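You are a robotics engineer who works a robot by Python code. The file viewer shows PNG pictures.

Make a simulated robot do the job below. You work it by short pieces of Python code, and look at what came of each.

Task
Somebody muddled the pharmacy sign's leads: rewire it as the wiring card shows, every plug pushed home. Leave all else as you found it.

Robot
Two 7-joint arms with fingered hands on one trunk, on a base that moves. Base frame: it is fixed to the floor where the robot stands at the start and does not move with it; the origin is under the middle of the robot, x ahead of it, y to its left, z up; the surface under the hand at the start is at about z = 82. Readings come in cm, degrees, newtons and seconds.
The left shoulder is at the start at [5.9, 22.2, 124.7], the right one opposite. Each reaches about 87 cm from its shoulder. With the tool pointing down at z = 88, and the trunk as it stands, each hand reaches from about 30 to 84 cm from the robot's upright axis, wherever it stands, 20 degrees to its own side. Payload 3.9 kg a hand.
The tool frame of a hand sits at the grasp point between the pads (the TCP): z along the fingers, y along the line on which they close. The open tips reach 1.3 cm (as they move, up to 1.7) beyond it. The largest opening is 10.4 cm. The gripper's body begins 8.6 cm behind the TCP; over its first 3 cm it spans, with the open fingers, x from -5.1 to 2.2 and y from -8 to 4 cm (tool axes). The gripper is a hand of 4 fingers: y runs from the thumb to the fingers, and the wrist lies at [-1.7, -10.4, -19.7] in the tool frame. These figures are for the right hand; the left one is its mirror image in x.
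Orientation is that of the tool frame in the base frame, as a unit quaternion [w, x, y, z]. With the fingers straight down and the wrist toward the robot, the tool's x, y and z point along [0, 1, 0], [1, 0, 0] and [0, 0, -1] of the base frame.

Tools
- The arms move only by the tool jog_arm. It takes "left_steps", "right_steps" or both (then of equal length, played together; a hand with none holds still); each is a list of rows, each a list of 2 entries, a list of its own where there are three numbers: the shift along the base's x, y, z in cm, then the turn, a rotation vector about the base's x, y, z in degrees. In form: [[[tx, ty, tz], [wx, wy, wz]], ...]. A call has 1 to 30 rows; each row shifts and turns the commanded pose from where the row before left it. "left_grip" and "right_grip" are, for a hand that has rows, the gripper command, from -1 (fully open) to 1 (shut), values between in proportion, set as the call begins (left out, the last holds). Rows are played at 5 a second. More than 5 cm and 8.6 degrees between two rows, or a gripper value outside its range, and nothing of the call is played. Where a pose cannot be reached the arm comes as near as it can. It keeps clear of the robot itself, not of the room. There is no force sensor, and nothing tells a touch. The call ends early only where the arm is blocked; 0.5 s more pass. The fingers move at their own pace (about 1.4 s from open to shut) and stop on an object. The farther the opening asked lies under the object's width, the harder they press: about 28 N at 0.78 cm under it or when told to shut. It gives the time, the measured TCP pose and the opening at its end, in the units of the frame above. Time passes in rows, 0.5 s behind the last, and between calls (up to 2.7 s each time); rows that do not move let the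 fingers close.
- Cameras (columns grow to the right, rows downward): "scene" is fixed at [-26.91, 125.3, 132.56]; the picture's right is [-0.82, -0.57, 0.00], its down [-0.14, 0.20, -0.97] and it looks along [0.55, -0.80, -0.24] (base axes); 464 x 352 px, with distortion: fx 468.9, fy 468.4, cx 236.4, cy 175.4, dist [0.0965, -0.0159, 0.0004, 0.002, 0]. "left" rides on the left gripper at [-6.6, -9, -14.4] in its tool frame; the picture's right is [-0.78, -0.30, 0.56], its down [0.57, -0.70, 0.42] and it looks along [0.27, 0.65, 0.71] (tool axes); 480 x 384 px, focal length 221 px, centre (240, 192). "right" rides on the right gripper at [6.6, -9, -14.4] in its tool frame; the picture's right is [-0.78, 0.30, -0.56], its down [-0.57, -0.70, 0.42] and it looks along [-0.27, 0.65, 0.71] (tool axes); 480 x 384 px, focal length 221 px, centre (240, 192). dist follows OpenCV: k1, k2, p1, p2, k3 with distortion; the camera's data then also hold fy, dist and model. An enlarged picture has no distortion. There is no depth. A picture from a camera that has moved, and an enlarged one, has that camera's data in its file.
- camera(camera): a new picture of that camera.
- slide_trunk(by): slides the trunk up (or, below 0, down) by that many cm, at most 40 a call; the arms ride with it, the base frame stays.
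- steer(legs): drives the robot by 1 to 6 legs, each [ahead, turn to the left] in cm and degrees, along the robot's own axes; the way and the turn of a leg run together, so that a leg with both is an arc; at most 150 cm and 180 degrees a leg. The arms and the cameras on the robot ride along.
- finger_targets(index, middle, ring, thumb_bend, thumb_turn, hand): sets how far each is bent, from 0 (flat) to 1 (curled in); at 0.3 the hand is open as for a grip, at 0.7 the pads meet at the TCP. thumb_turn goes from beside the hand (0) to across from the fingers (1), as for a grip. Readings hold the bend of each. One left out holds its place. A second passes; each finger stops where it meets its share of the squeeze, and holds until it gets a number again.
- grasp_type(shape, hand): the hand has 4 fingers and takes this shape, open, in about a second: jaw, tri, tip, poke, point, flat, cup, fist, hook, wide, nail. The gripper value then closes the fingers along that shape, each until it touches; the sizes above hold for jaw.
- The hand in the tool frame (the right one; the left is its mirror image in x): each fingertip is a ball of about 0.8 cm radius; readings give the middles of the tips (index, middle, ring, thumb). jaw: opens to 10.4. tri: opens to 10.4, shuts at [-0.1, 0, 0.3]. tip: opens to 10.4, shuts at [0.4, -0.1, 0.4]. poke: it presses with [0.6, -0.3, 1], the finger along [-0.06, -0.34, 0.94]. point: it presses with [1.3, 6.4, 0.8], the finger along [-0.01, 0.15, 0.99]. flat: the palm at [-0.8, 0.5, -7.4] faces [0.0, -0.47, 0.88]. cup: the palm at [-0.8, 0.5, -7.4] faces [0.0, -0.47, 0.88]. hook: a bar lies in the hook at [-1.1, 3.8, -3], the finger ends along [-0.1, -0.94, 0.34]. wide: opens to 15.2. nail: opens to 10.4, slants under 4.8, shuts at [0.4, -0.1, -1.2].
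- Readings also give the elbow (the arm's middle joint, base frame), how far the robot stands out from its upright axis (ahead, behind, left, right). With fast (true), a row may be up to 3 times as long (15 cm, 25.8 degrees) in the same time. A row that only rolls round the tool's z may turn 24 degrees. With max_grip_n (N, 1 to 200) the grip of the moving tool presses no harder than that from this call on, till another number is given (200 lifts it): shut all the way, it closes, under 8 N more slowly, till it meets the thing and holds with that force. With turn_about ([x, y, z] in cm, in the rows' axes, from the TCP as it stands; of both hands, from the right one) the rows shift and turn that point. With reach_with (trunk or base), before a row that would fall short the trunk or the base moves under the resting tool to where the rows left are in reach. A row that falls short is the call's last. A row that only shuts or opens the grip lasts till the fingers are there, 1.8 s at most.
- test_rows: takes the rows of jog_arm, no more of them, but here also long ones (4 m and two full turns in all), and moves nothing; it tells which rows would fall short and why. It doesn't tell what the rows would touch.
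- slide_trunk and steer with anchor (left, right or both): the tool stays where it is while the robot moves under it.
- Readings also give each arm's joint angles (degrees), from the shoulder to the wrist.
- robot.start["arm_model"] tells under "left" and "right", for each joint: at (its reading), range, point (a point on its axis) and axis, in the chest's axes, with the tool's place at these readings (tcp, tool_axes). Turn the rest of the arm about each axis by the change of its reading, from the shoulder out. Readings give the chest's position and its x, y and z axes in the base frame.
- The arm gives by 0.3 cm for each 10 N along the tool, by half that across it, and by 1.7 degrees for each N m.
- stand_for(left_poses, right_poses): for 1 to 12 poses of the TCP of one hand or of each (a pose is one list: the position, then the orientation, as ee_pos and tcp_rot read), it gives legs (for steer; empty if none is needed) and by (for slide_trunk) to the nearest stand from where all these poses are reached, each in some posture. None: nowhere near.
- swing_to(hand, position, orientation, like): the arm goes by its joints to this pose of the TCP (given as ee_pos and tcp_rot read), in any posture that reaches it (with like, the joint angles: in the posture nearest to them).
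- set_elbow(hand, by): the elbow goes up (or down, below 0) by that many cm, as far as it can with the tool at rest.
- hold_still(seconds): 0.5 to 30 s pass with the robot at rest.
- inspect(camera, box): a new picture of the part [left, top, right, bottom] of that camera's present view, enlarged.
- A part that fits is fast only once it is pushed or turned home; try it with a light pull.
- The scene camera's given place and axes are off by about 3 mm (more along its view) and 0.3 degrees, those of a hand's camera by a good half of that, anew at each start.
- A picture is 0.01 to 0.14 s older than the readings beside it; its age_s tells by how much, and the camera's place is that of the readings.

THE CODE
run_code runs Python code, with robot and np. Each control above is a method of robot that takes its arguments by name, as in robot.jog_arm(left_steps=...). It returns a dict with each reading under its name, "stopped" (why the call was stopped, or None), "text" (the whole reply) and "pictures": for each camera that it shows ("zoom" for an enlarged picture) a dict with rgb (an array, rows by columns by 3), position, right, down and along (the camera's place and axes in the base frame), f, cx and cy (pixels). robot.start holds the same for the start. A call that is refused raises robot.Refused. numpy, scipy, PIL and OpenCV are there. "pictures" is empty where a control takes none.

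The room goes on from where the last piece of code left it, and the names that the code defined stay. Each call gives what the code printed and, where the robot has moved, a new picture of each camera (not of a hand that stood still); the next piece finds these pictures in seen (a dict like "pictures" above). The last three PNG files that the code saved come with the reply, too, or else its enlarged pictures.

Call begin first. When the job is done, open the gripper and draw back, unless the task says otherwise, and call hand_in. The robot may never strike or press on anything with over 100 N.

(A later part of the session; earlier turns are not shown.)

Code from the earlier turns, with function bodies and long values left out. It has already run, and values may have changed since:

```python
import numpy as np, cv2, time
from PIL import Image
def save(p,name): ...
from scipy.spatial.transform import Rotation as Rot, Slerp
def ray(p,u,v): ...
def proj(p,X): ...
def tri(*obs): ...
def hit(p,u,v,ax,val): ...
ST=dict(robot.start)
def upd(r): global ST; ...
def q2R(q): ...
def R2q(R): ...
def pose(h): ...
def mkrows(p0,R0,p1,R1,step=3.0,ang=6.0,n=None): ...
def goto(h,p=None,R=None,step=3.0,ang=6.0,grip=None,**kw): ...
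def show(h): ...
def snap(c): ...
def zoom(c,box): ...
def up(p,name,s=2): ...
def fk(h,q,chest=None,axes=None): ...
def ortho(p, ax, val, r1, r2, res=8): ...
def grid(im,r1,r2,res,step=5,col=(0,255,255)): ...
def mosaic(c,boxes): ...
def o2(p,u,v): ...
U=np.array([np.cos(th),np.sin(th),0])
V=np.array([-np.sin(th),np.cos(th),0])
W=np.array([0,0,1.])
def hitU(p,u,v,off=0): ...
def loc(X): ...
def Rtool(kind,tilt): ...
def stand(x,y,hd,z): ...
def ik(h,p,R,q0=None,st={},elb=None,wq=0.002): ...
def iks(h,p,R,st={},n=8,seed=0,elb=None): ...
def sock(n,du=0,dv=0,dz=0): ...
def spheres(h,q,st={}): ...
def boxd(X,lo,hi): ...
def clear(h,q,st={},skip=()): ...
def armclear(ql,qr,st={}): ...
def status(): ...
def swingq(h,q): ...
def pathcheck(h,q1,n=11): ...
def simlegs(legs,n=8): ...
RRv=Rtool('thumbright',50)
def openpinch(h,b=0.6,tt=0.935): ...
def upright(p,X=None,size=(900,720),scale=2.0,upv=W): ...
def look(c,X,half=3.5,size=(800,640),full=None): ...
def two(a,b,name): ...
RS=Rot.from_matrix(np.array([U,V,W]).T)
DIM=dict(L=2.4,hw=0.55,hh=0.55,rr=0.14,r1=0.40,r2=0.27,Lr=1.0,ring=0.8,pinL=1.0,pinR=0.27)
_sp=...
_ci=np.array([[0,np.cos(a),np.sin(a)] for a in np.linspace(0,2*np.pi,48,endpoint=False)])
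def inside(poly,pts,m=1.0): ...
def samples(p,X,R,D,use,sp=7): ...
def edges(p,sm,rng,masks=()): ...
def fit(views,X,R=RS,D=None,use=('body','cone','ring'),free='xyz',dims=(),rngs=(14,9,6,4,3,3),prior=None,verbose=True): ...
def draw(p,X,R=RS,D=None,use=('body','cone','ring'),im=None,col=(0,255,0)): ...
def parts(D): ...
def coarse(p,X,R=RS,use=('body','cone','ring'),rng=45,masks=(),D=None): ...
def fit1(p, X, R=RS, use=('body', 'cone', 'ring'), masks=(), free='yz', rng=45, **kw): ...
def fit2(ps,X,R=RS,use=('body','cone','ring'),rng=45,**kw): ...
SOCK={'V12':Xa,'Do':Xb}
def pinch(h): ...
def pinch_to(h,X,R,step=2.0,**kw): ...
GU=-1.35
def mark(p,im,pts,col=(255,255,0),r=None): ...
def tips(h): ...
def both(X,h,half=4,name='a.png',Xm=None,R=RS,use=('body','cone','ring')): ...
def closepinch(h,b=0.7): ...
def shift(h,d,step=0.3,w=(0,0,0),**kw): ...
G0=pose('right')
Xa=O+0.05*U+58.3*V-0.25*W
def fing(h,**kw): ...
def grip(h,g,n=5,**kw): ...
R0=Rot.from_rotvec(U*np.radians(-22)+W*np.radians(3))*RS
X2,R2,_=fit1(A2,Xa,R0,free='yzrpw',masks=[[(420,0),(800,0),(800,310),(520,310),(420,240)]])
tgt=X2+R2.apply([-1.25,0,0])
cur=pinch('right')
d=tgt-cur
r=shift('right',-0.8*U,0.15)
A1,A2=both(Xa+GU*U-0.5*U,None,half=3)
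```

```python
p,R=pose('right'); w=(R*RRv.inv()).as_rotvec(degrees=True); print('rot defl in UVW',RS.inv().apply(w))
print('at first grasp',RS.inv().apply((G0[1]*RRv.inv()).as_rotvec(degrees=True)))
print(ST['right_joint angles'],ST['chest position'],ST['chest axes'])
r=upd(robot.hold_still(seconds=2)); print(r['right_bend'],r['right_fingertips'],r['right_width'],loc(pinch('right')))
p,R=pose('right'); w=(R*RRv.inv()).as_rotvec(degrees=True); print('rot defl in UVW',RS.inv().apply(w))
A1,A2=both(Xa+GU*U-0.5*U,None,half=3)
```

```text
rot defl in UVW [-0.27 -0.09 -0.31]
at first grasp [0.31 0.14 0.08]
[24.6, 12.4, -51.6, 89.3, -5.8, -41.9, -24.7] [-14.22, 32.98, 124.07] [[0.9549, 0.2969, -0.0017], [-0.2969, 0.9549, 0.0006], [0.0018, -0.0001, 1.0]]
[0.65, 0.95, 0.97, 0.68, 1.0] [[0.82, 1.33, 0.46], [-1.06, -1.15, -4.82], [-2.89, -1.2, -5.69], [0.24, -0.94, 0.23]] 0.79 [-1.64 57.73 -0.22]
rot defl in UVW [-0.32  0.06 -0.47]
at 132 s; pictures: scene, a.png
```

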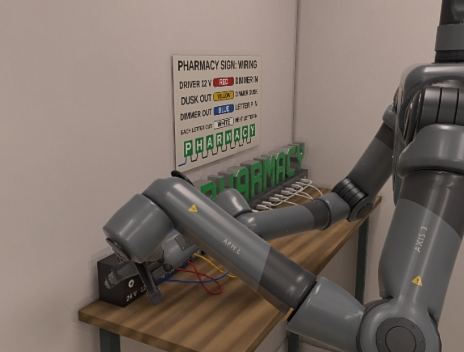

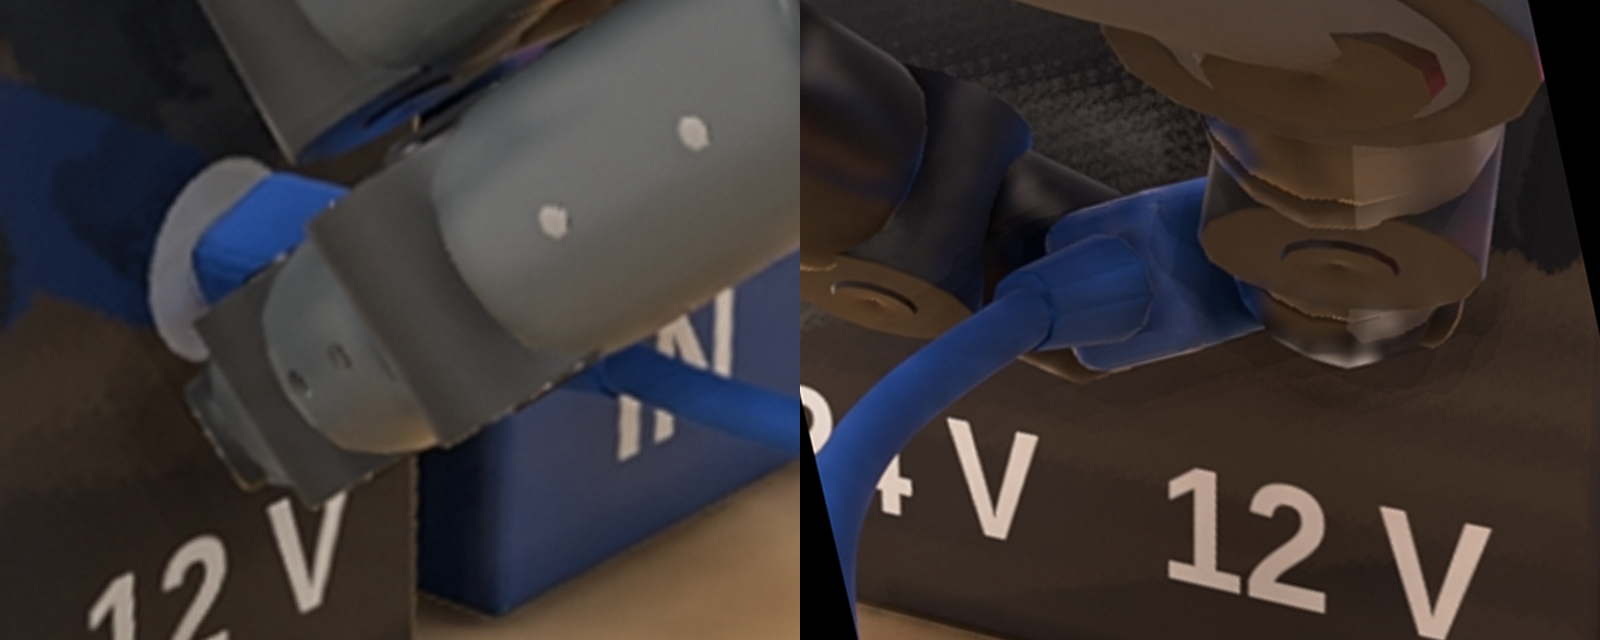

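```python
r=shift('right',0.3*U,0.15)
r=shift('right',-0.4*V,0.1); print(r['right_bend'])
A1,A2=both(Xa+GU*U-0.5*U,None,half=3)
```

```text
right pinch [-1.6  57.78 -0.23] tips [0.82, 1.33, 0.46] [0.31, -0.95, 0.2] 0.78
right pinch [-1.7  57.61 -0.35] tips [0.82, 1.43, 0.52] [0.25, -0.75, 0.24] 0.78
[0.65, 0.95, 0.97, 0.69, 1.0]
at 133 s; pictures: scene, a.png
```

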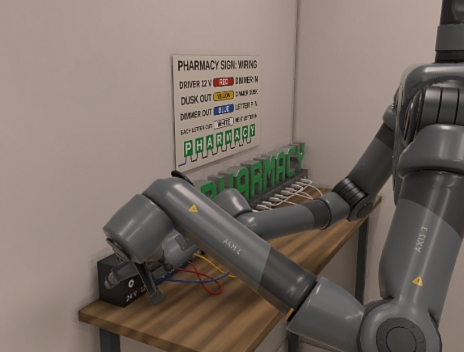

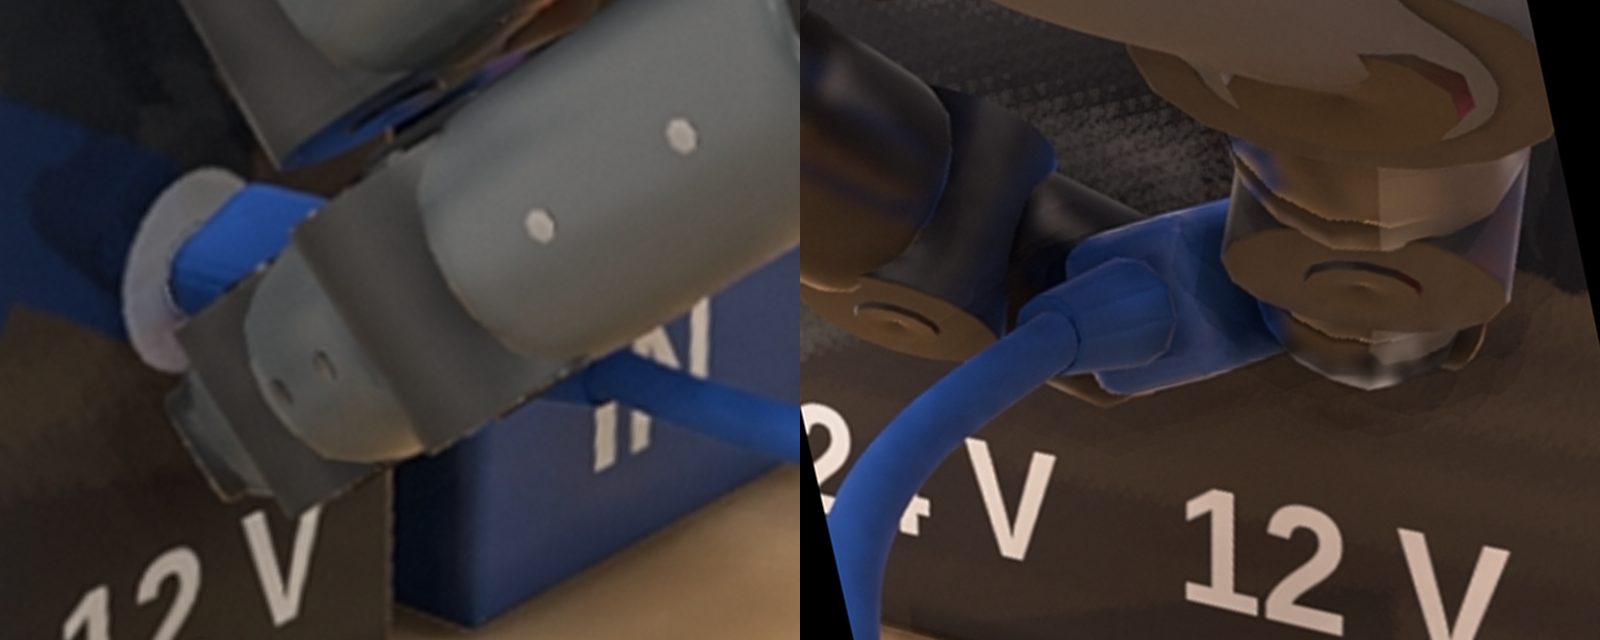

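```python
r=shift('right',-0.2*V-0.1*W,0.1)
r=shift('right',-0.4*U,0.1); print(r['right_bend'])
A1,A2=both(Xa+GU*U-0.5*U,None,half=3)
```

```text
right pinch [-1.73 57.46 -0.29] tips [0.82, 1.43, 0.52] [0.25, -0.75, 0.24] 0.78
right pinch [-1.92 57.38 -0.36] tips [0.82, 1.43, 0.52] [0.11, -0.74, 0.21] 0.79
[0.64, 0.95, 0.97, 0.69, 1.0]
at 135 s; pictures: scene, a.png
```

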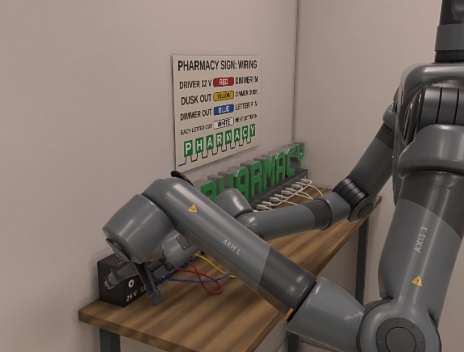

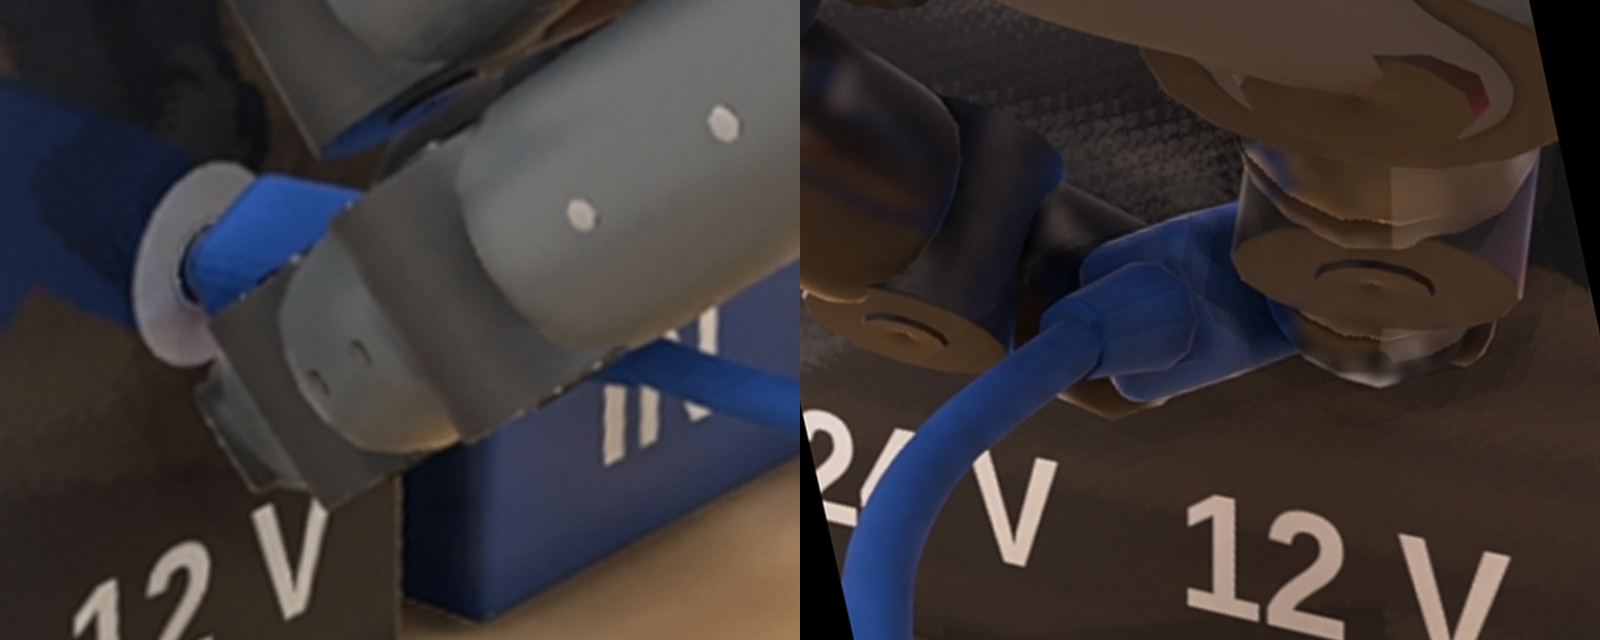

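```python
r=shift('right',-0.4*U,0.1); print(r['right_bend'])
A1,A2=both(Xa+GU*U-0.5*U,None,half=3)
```

```text
right pinch [-2.75 57.55 -0.14] tips [0.82, 1.43, 0.52] [0.15, -0.77, 0.17] 0.79
[0.64, 0.95, 0.97, 0.69, 1.0]
at 137 s; pictures: scene, right, a.png
```

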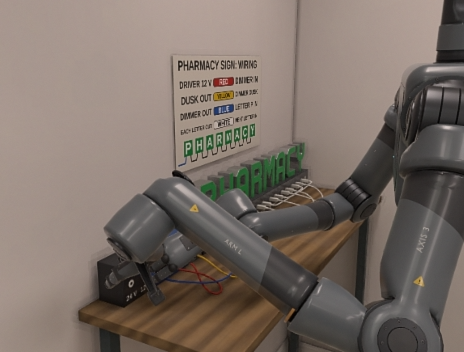

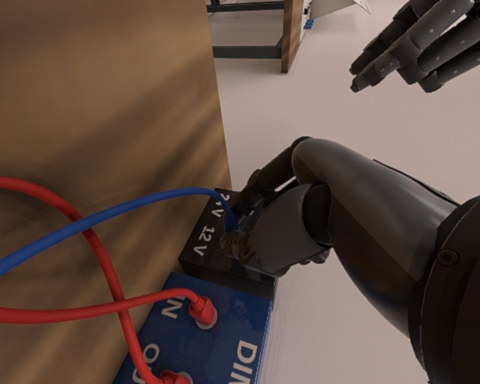

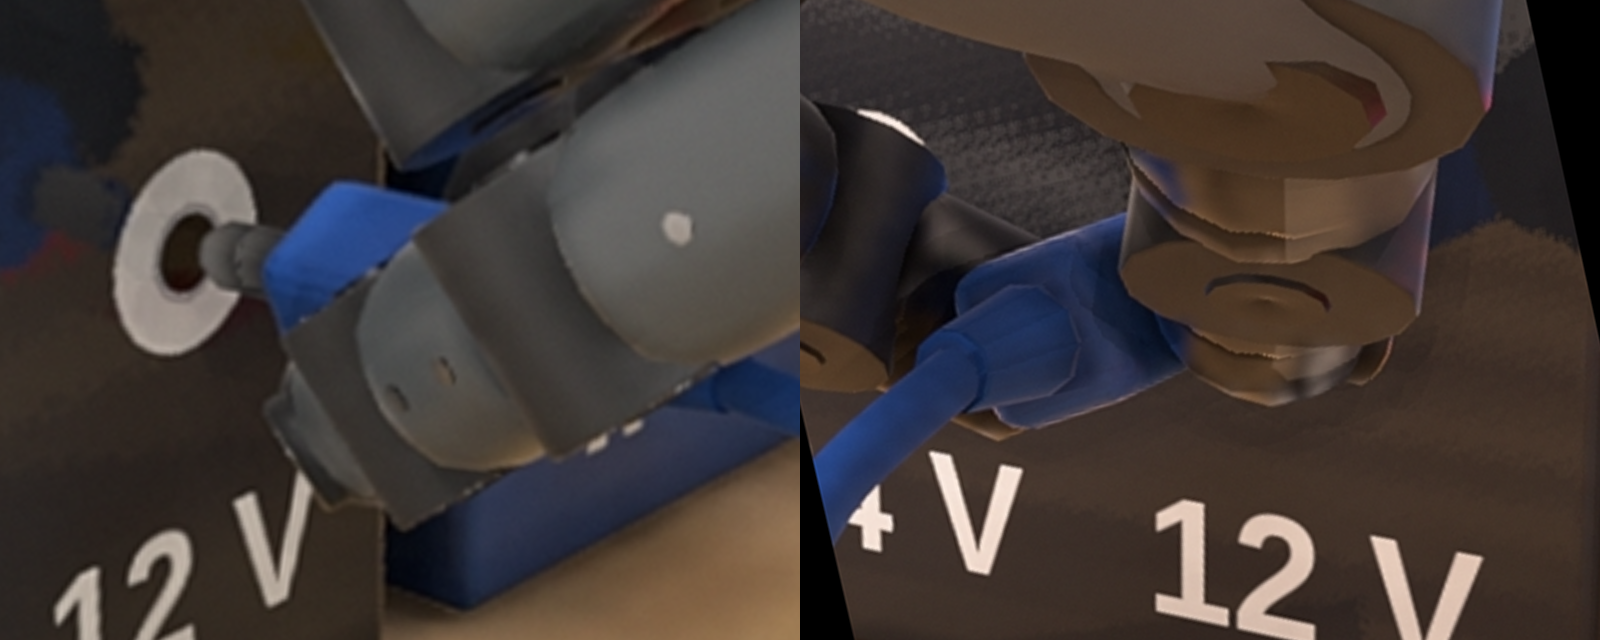

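```python
r=shift('right',-3*U,0.4); print(r['right_bend'])
A1,A2=both(Xa-3.5*U,None,half=4.5)
```

```text
right pinch [-5.62 57.55 -0.28] tips [0.82, 1.43, 0.52] [0.15, -0.77, 0.17] 0.79
[0.64, 0.95, 0.97, 0.69, 1.0]
at 139 s; pictures: scene, right, a.png
```

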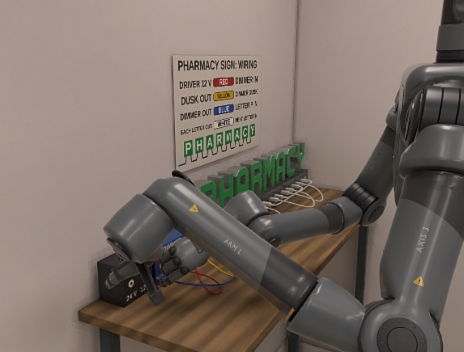

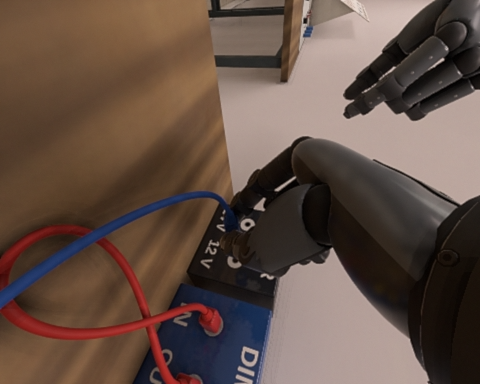

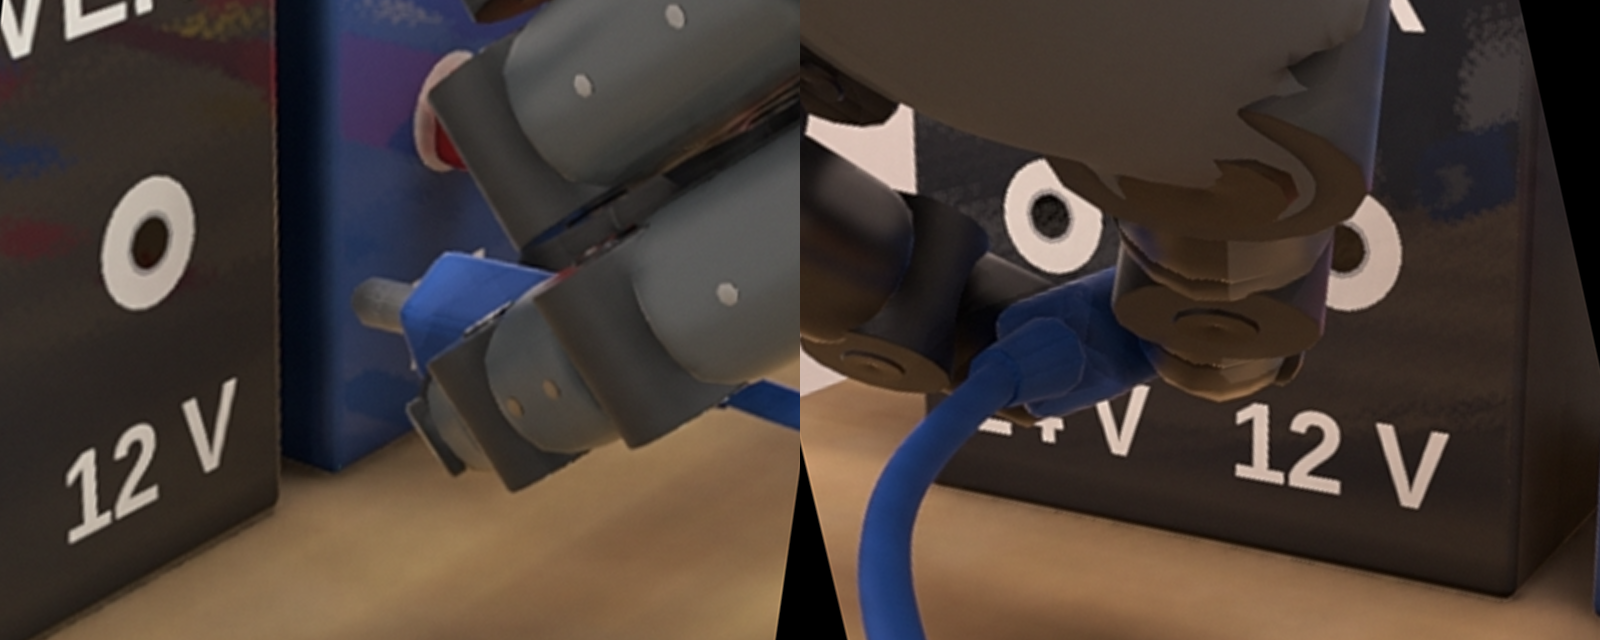

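```python
def rawzoom(h,half=38):
    p=snap(h); uv=proj(p,pinch(h)); return zoom(h,[uv[0]-half,uv[1]-half*0.8,uv[0]+half,uv[1]+half*0.8])
BOXH={'right':[190,195,270,259],'left':[210,195,290,259]}
HR0=zoom('right',BOXH['right'])
r=shift('right',-2*U+6*W,1.0)
r=shift('right',-30*V,1.5)
HR1=zoom('right',BOXH['right']); two(HR0,HR1,'b.png'); status(); show('right')
RL=Rtool('thumbleft',60)
Xb=SOCK['Do']
r=pinch_to('left',Xb-6*U+6*W+3*V,RL); status()
r=pinch_to('left',Xb-2.2*U+2.6*W,RL,step=1); status(); show('left')
A1,A2=both(Xb+GU*U+0.5*W,'left',half=4,Xm=Xb)
```

```text
right pinch [-7.53 57.42  5.64] tips [0.82, 1.43, 0.52] [0.1, -0.76, 0.23] 0.78
right pinch [-7.41 27.34  5.75] tips [0.82, 1.43, 0.52] [0.1, -0.7, 0.23] 0.76
clear L (10.3, 'rail', 'tips') R (6.5, 'rail', 'tips') arms (36.8, 'knuck', 'knuck')
right [39.4  27.05 93.25] axes [[-0.642, -0.061, -0.764], [-0.095, 0.996, 0.0], [0.761, 0.072, -0.645]] w 0.76 j [-12.9, 64.9, -24.2, 134.6, 21.6, -27.5, -33.8] elb [4.15, -11.23, 110.48]
clear L (5.0, 'rail', 'tips') R (6.6, 'rail', 'tips') arms (12.2, 'knuck', 'knuck')
clear L (0.7, 'rail', 'tips') R (6.6, 'rail', 'tips') arms (10.3, 'knuck', 'knuck')
left [42.96 47.84 89.94] axes [[0.504, 0.052, 0.862], [0.097, -0.995, 0.003], [0.858, 0.083, -0.507]] w 2.81 j [9.8, 12.3, -32.1, 105.8, 35.8, -42.6, -90.9] elb [-8.06, 62.84, 96.48]
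at 151 s; pictures: scene, right, left, b.png, a.png
```

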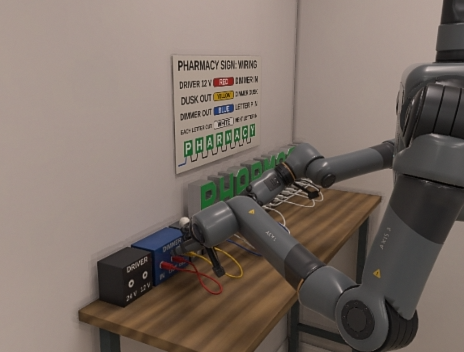

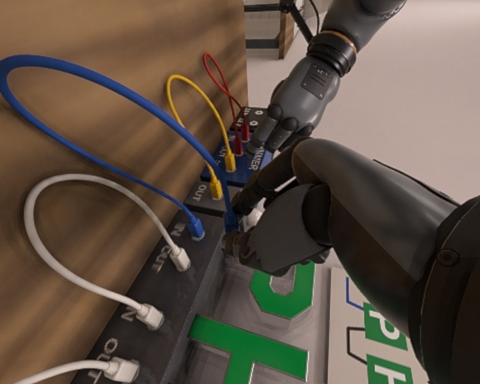

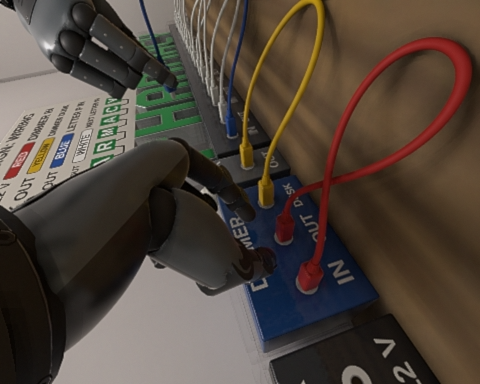

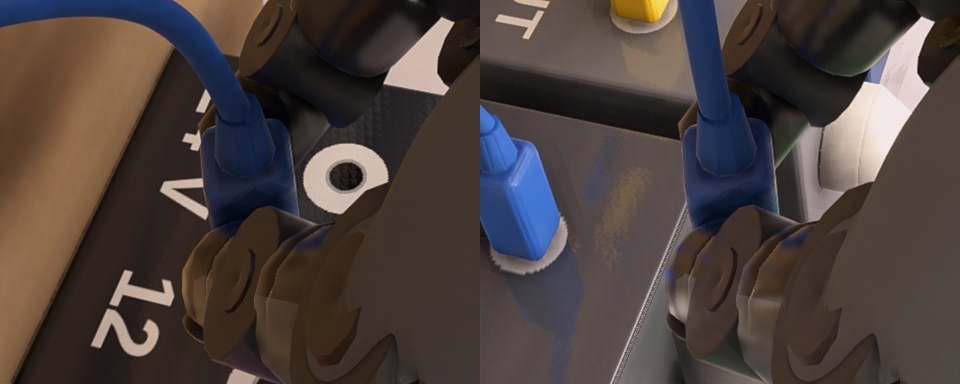

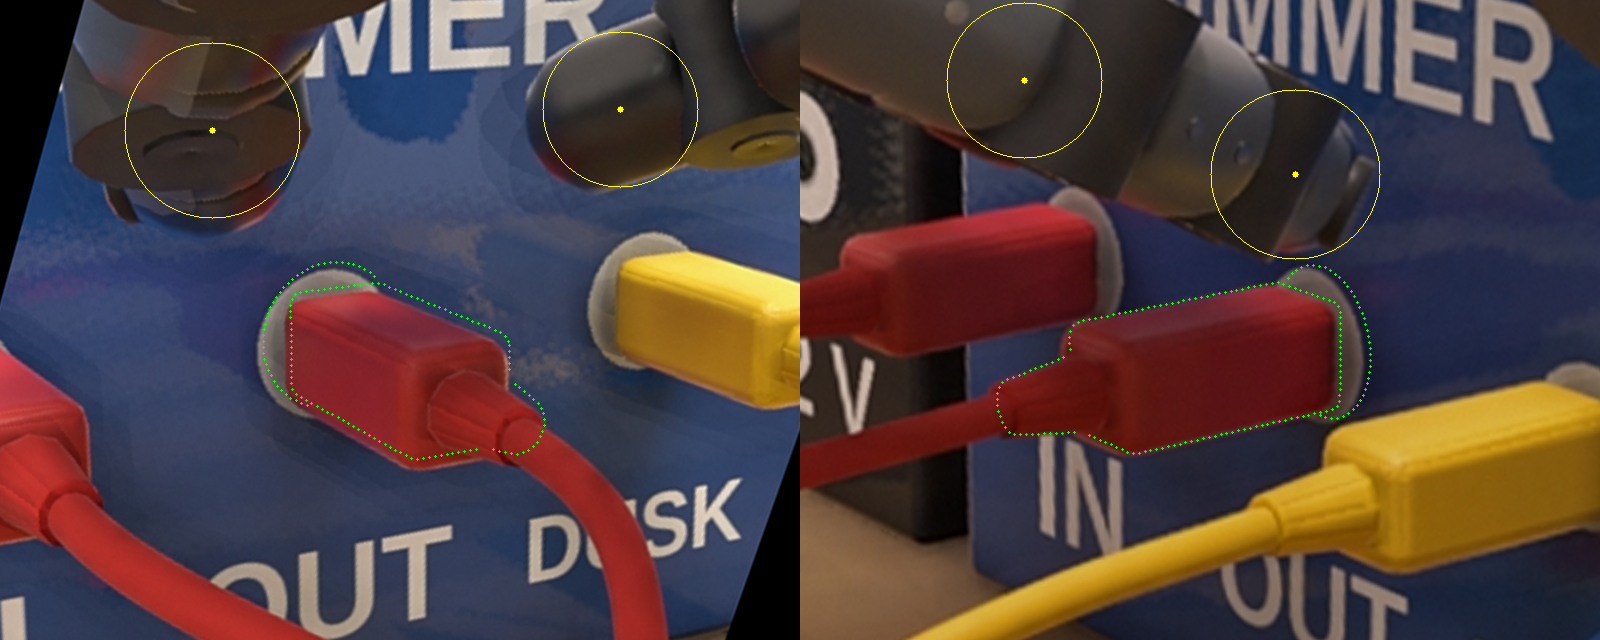

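```python
PC={'right':np.array([0.8,-0.1,0.37]),'left':np.array([-0.8,-0.1,0.37])}
fing('left',index=0.615,thumb_bend=0.615,thumb_turn=0.925)
A1,A2=both(Xb+GU*U+0.5*W,'left',half=4,Xm=Xb,name='c.png')
X1=fit1(A1,Xb)[0]; X2=fit1(A2,Xb)[0]
tgt=X1-1.3*U; cur=pinch('left'); print(loc(cur),loc(tgt))
d=tgt-cur
r=shift('left',d-(d@W)*W*0.6,0.5); r=shift('left',(d@W)*W*0.6,0.5)
A1,A2=both(Xb+GU*U-0.5*U,'left',half=3)
```

```text
{'index': 0.615, 'thumb_bend': 0.615, 'thumb_turn': 0.925} [0.61, 0.95, 0.97, 0.6, 0.94] [-0.89, 1.96, 0.34] [-0.97, -2.24, 0.37] 2.65 pinch [-1.75 47.97  2.42]
fit loc [ 0.17 48.06 -0.27] rot [0. 0. 0.] n 132 med 0.52 {}
fit loc [ 0.17 48.04 -0.26] rot [0. 0. 0.] n 150 med 0.61 {}
[-1.75 47.97  2.42] [-1.13 48.06 -0.27]
left pinch [-1.25 48.12  1.01] tips [-0.89, 1.96, 0.34] [-0.97, -2.24, 0.37] 2.65
left pinch [-1.43 48.08 -0.25] tips [-0.89, 1.96, 0.34] [-0.9, -2.04, 0.41] 2.58
at 154 s; pictures: scene, left, c.png, a.png
```

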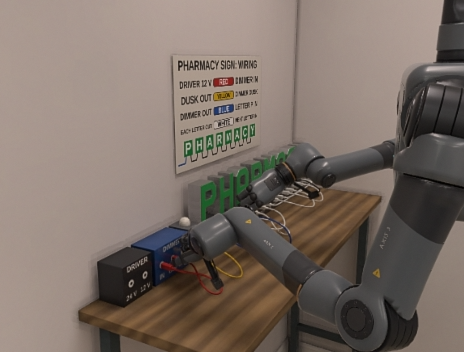

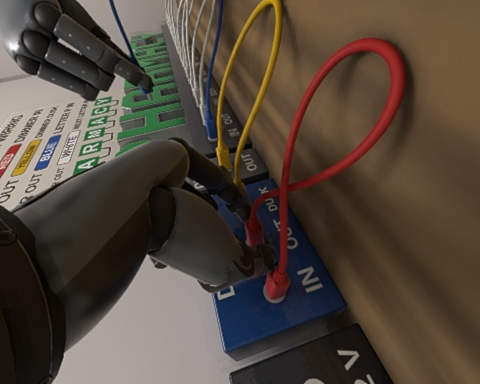

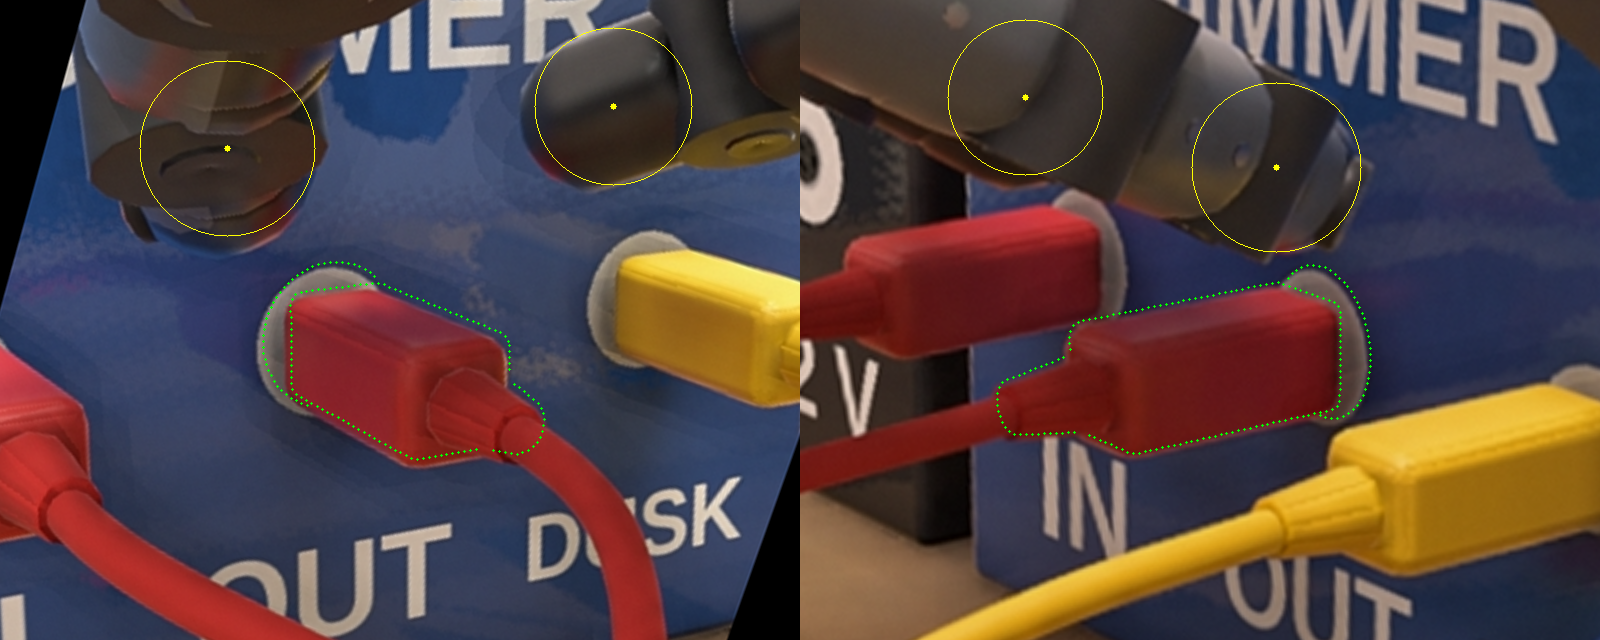

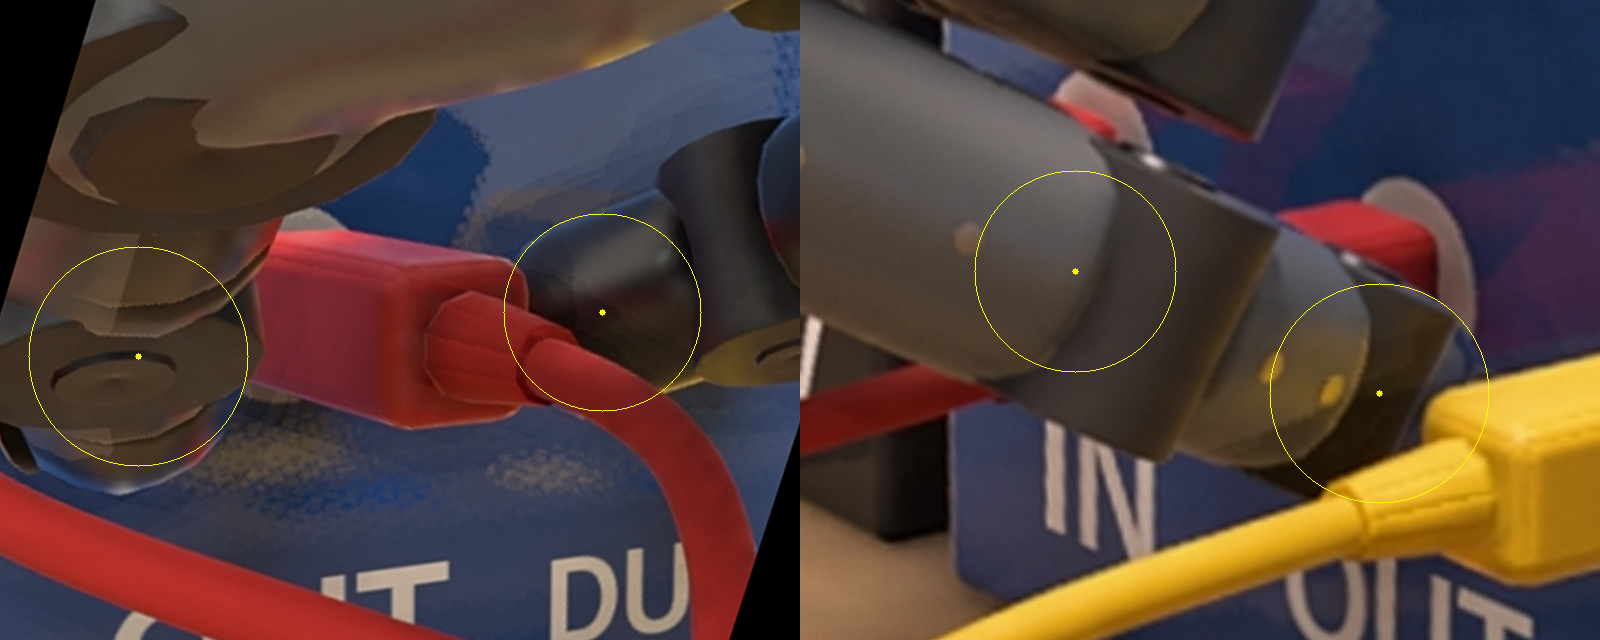

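```python
r=shift('left',0.22*U+0.05*W,0.1)
P_free=loc(pinch('left'))
fing('left',index=0.68,thumb_bend=0.68)
fing('left',index=0.85,thumb_bend=0.70)
fing('left',thumb_bend=0.72)
r=shift('left',0.4*V,0.1); print(r['left_bend'])
A1,A2=both(Xb+GU*U-0.5*U,None,half=3)
```

```text
left pinch [-1.52 48.07 -0.24] tips [-0.89, 1.96, 0.34] [-0.88, -2.32, 0.46] 2.71
{'index': 0.68, 'thumb_bend': 0.68} [0.67, 0.95, 0.97, 0.68, 0.95] [-0.76, 1.01, 0.46] [-1.03, -1.46, 0.51] 1.0 pinch [-1.11 47.91 -0.32]
{'index': 0.85, 'thumb_bend': 0.7} [0.63, 0.95, 0.97, 0.71, 0.96] [-0.78, 1.56, 0.52] [-0.87, -0.88, 0.37] 0.8 pinch [-1.12 48.23 -0.3 ]
{'thumb_bend': 0.72} [0.62, 0.95, 0.97, 0.71, 0.95] [-0.84, 1.45, 0.56] [-1.06, -0.81, 0.3] 0.79 pinch [-1.09 48.22 -0.27]
left pinch [-1.25 48.43 -0.28] tips [-0.85, 1.75, 0.57] [-1.03, -0.62, 0.14] 0.8
[0.61, 0.95, 0.97, 0.71, 0.95]
at 160 s; pictures: scene, left, a.png
```

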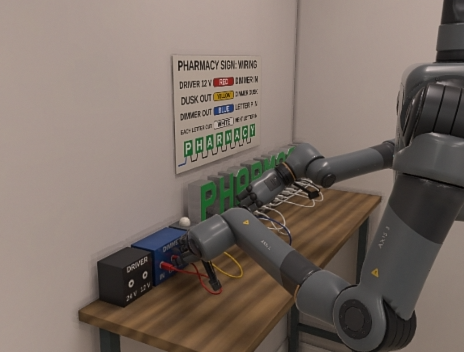

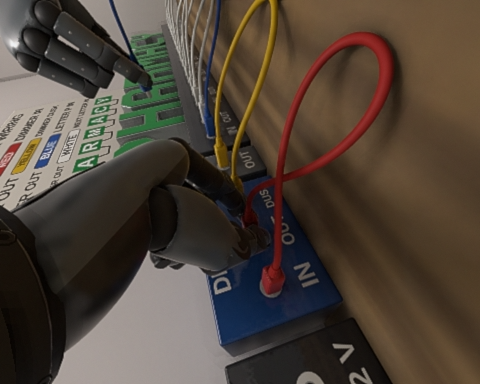

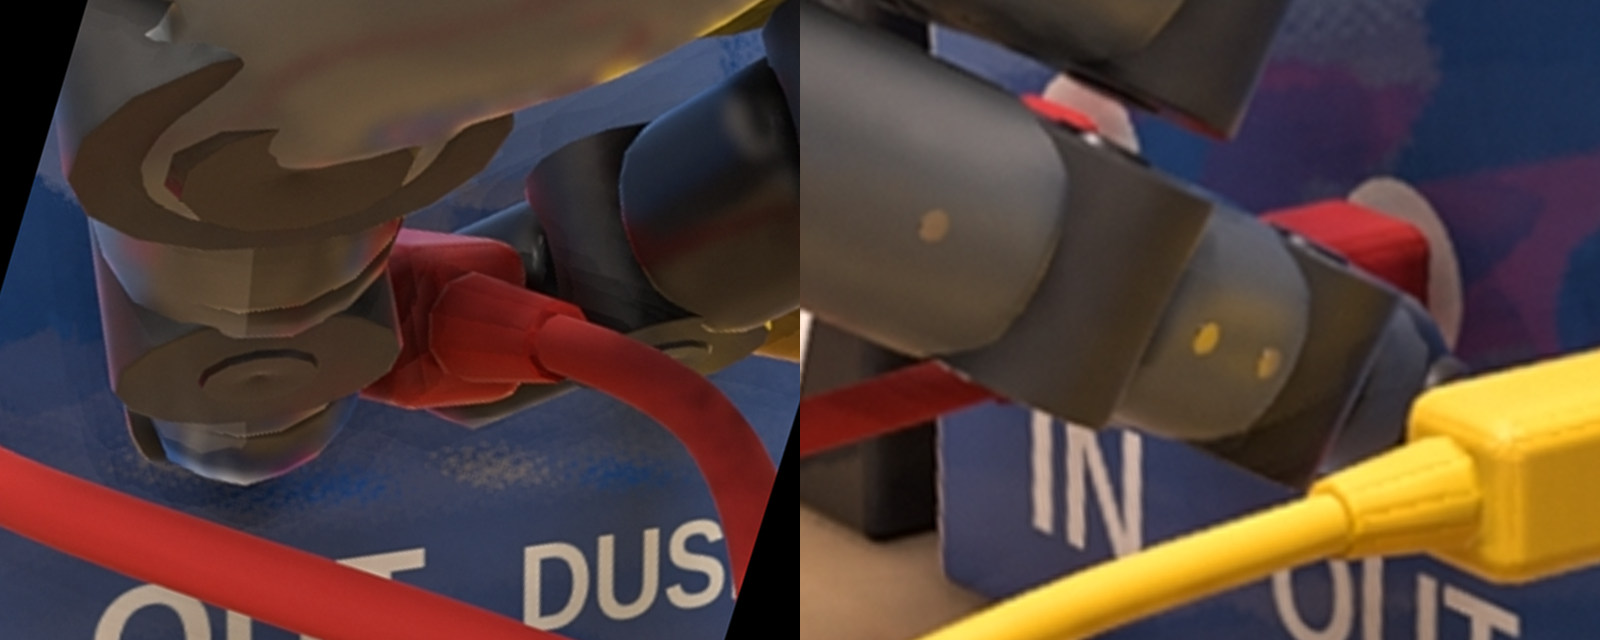

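```python
r=shift('left',-1.6*U,0.12); print(r['left_bend'])
A1,A2=both(Xb+GU*U-0.5*U,None,half=3)
```

```text
left pinch [-2.49 48.6  -0.28] tips [-0.85, 1.75, 0.57] [-1.04, -0.55, 0.17] 0.79
[0.6, 0.95, 0.97, 0.71, 0.95]
at 163 s; pictures: scene, left, a.png
```

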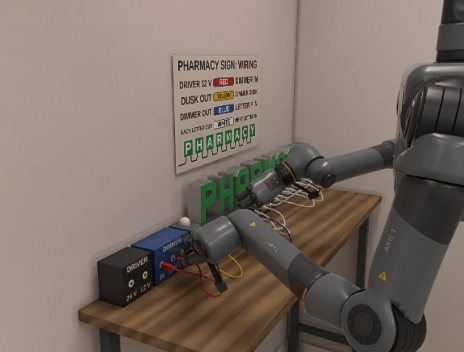

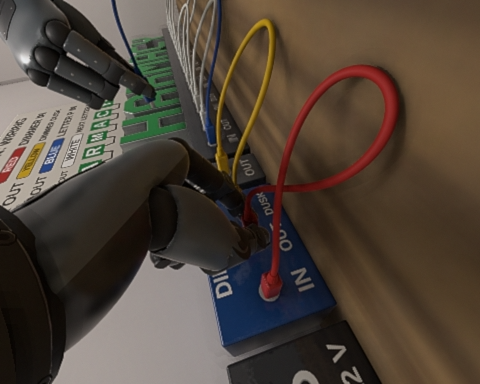

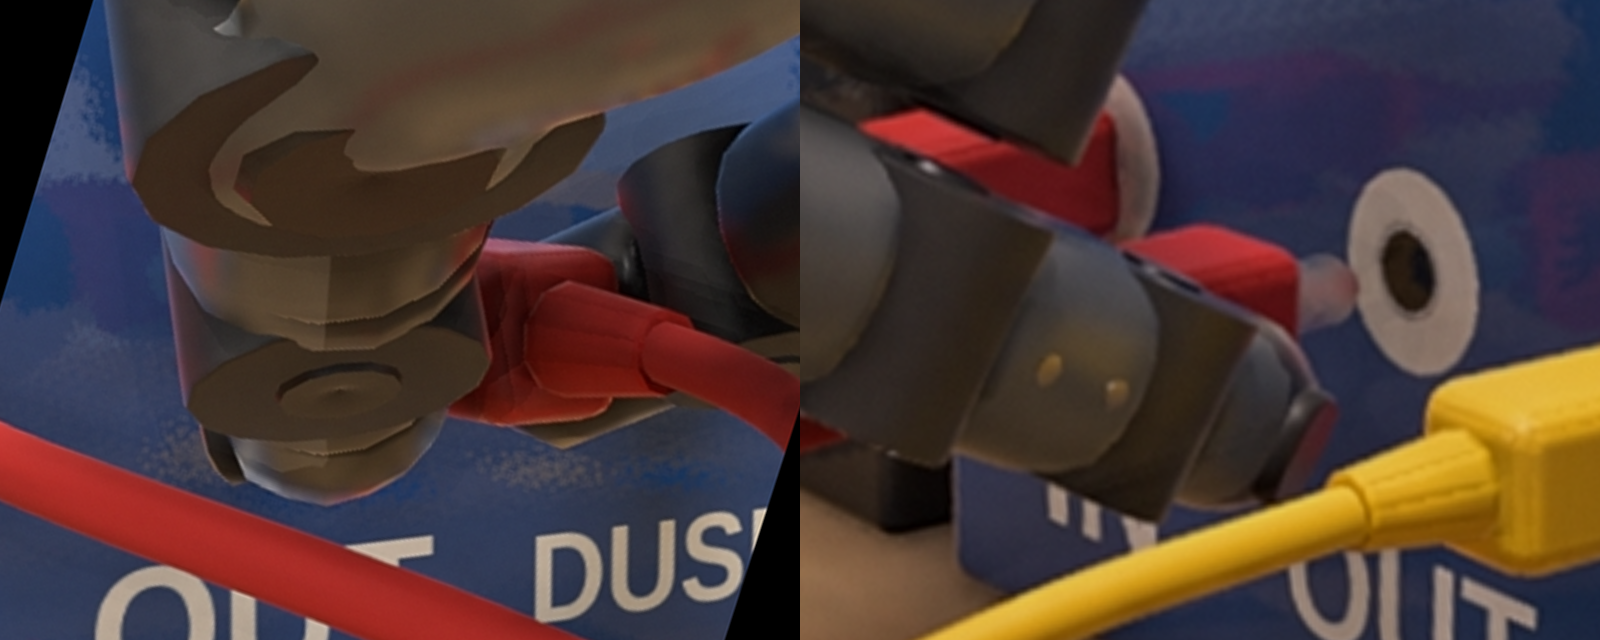

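```python
def pinview(c,X,half=1.8):
    p=look(c,X,half,size=(720,576)); return p
def gridpx(im,step=50):
    im=im.copy()
    for u in range(0,im.shape[1],step):
        cv2.line(im,(u,0),(u,6),(0,255,255),1)
        if u%100==0: cv2.putText(im,str(u),(u+2,18),0,0.4,(0,255,255),1)
    for v in range(0,im.shape[0],step):
        cv2.line(im,(0,v),(6,v),(0,255,255),1)
        if v%100==0: cv2.putText(im,str(v),(8,v+4),0,0.4,(0,255,255),1)
    return im
def bright(im,g=0.7): return (255*(im/255.)**g).astype(np.uint8)
Va=pinview('right',Xb-0.4*U)
r=shift('right',13*W+2*U+2*V,2); status()
Vb=pinview('right',Xb-0.4*U)
two(gridpx(bright(Va['rgb'])),gridpx(bright(Vb['rgb'])),'a.png')
print(RS.inv().apply(Va['along']),RS.inv().apply(Vb['along']))
```

```text
right pinch [-5.4  29.72 19.12] tips [0.82, 1.43, 0.52] [0.1, -0.7, 0.23] 0.76
clear L (1.5, 'rail', 'tips') R (7.7, 'letters', 'tips') arms (17.3, 'knuck', 'tips')
[ 0.58  0.76 -0.29] [ 0.49  0.65 -0.58]
at 165 s; pictures: scene, right, a.png
```

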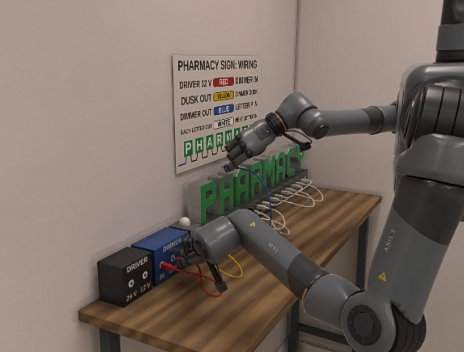

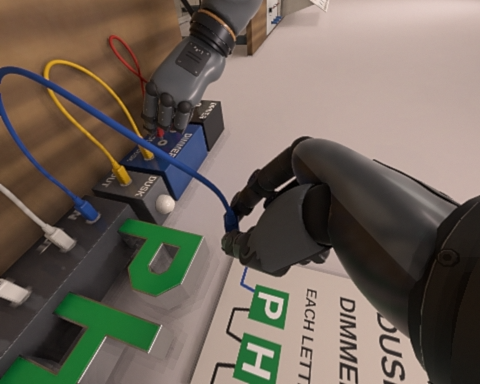

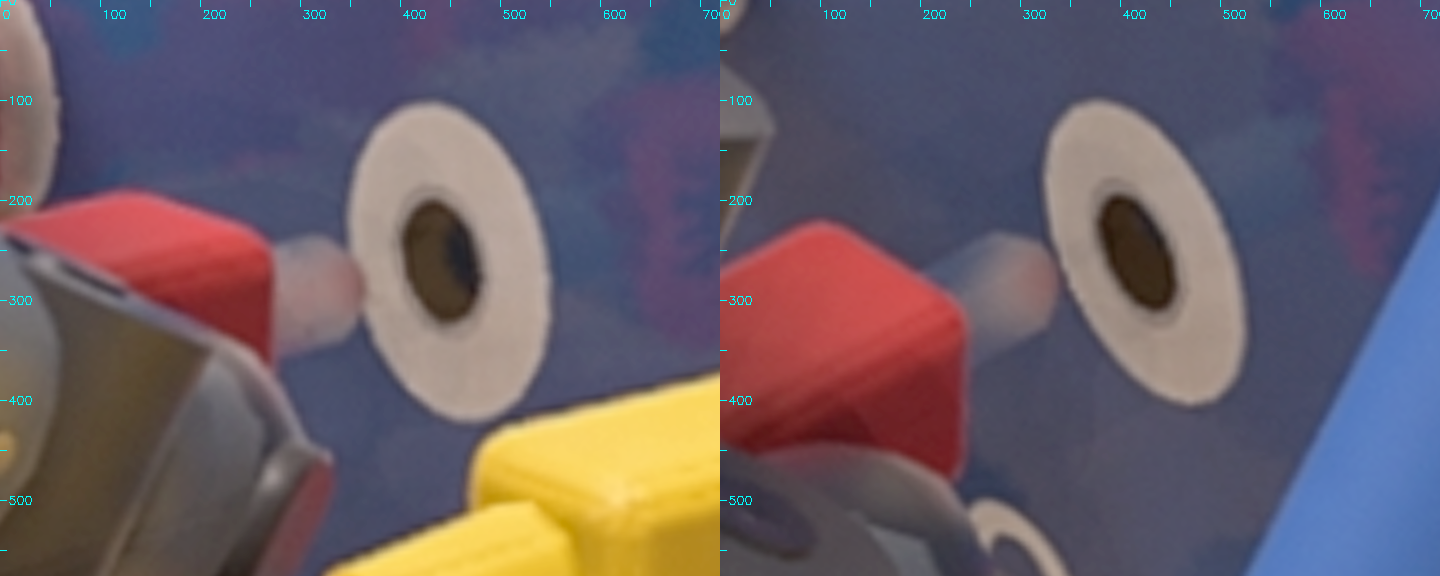

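```python
def rel(obs):
    # obs: (picture, ring px, ball px); gives ball - ring in U,V,W
    A=np.zeros((3,3));b=np.zeros(3);L=[]
    for p,rg,bl,Xs in obs:
        o,d=ray(p,*rg); dist=np.linalg.norm(Xs-o); o2=Xs-d*dist   # camera shifted so that the ring lies at Xs
        _,d2=ray(p,*bl); M=np.eye(3)-np.outer(d2,d2); A+=M; b+=M@o2; L.append((M,o2))
    X=np.linalg.solve(A,b); print('res',[round(float(np.linalg.norm(M@(X-o))),3) for M,o in L])
    return RS.inv().apply(X-Xs)
Xr=Xb+0.2*U
print(rel([(Va,(449,261),(305,292),Xr),(Vb,(425,252),(282,289),Xr)]))
print(rel([(Va,(442,261),(305,292),Xr),(Vb,(418,252),(282,289),Xr)]))
def ringfit(p,X,masks=(),rng=60):
    return fit1(p,X,use=('ring',),masks=masks,rng=rng)[0]
for p in (Va,Vb):
    Y=ringfit(p,Xb); print(proj(p,Y+0.2*U))
```

```text
res [0.004, 0.004]
[-0.68  0.3  -0.11]
res [0.004, 0.004]
[-0.65  0.28 -0.11]
fit loc [ 0.17 48.02 -0.19] rot [0. 0. 0.] n 103 med 0.54 {}
[451.  262.4]
fit loc [ 0.17 48.29 -0.41] rot [0. 0. 0.] n 71 med 0.45 {}
[418.94 251.72]
at 165 s; pictures: none, as the robot has not moved
```

```python
DIM.update(pinL=0.75,pinR=0.28)
_parts1=parts
def parts(D):
    P=_parts1(D); P['pin']=np.vstack([_ci*D['pinR'],_sp*D['pinR']+[D['pinL'],0,0]]); return P
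def Rplug(roll=0,pitch=0,yaw=0): return Rot.from_rotvec(W*np.radians(yaw))*Rot.from_rotvec(V*np.radians(pitch))*Rot.from_rotvec(U*np.radians(roll))*RS
def angles(R):
    a=RS.inv().apply(R.apply([1,0,0])); return dict(yaw=round(np.degrees(np.arctan2(a[1],a[0])),1),pitch_down=round(np.degrees(-np.arcsin(a[2])),1))
La=look('left',pinch('left')-1.2*U,2.2,size=(720,576))
Va2=Va; 
ball=Xr+RS.apply([-0.66,0.29,-0.11])
def anch(p,uv,X,R,pt):
    o,d=ray(p,*uv); Y=o+d*np.linalg.norm(X+R.apply(pt)-o); return Y-R.apply(pt)
ims=[]
for yaw in (0,9):
    R=Rplug(0,0,yaw); X=ball-R.apply([0.75,0,0])
    ims.append(np.hstack([draw(La,X,R,use=('body','cone'),im=gridpx(bright(La['rgb']))),draw(Vb,anch(Vb,(282,289),X,R,[0.75,0,0]),R,use=('body','pin'),im=bright(Vb['rgb']))]))
Image.fromarray(np.vstack(ims)).save('a.png')
```

```text
at 165 s; pictures: a.png
```

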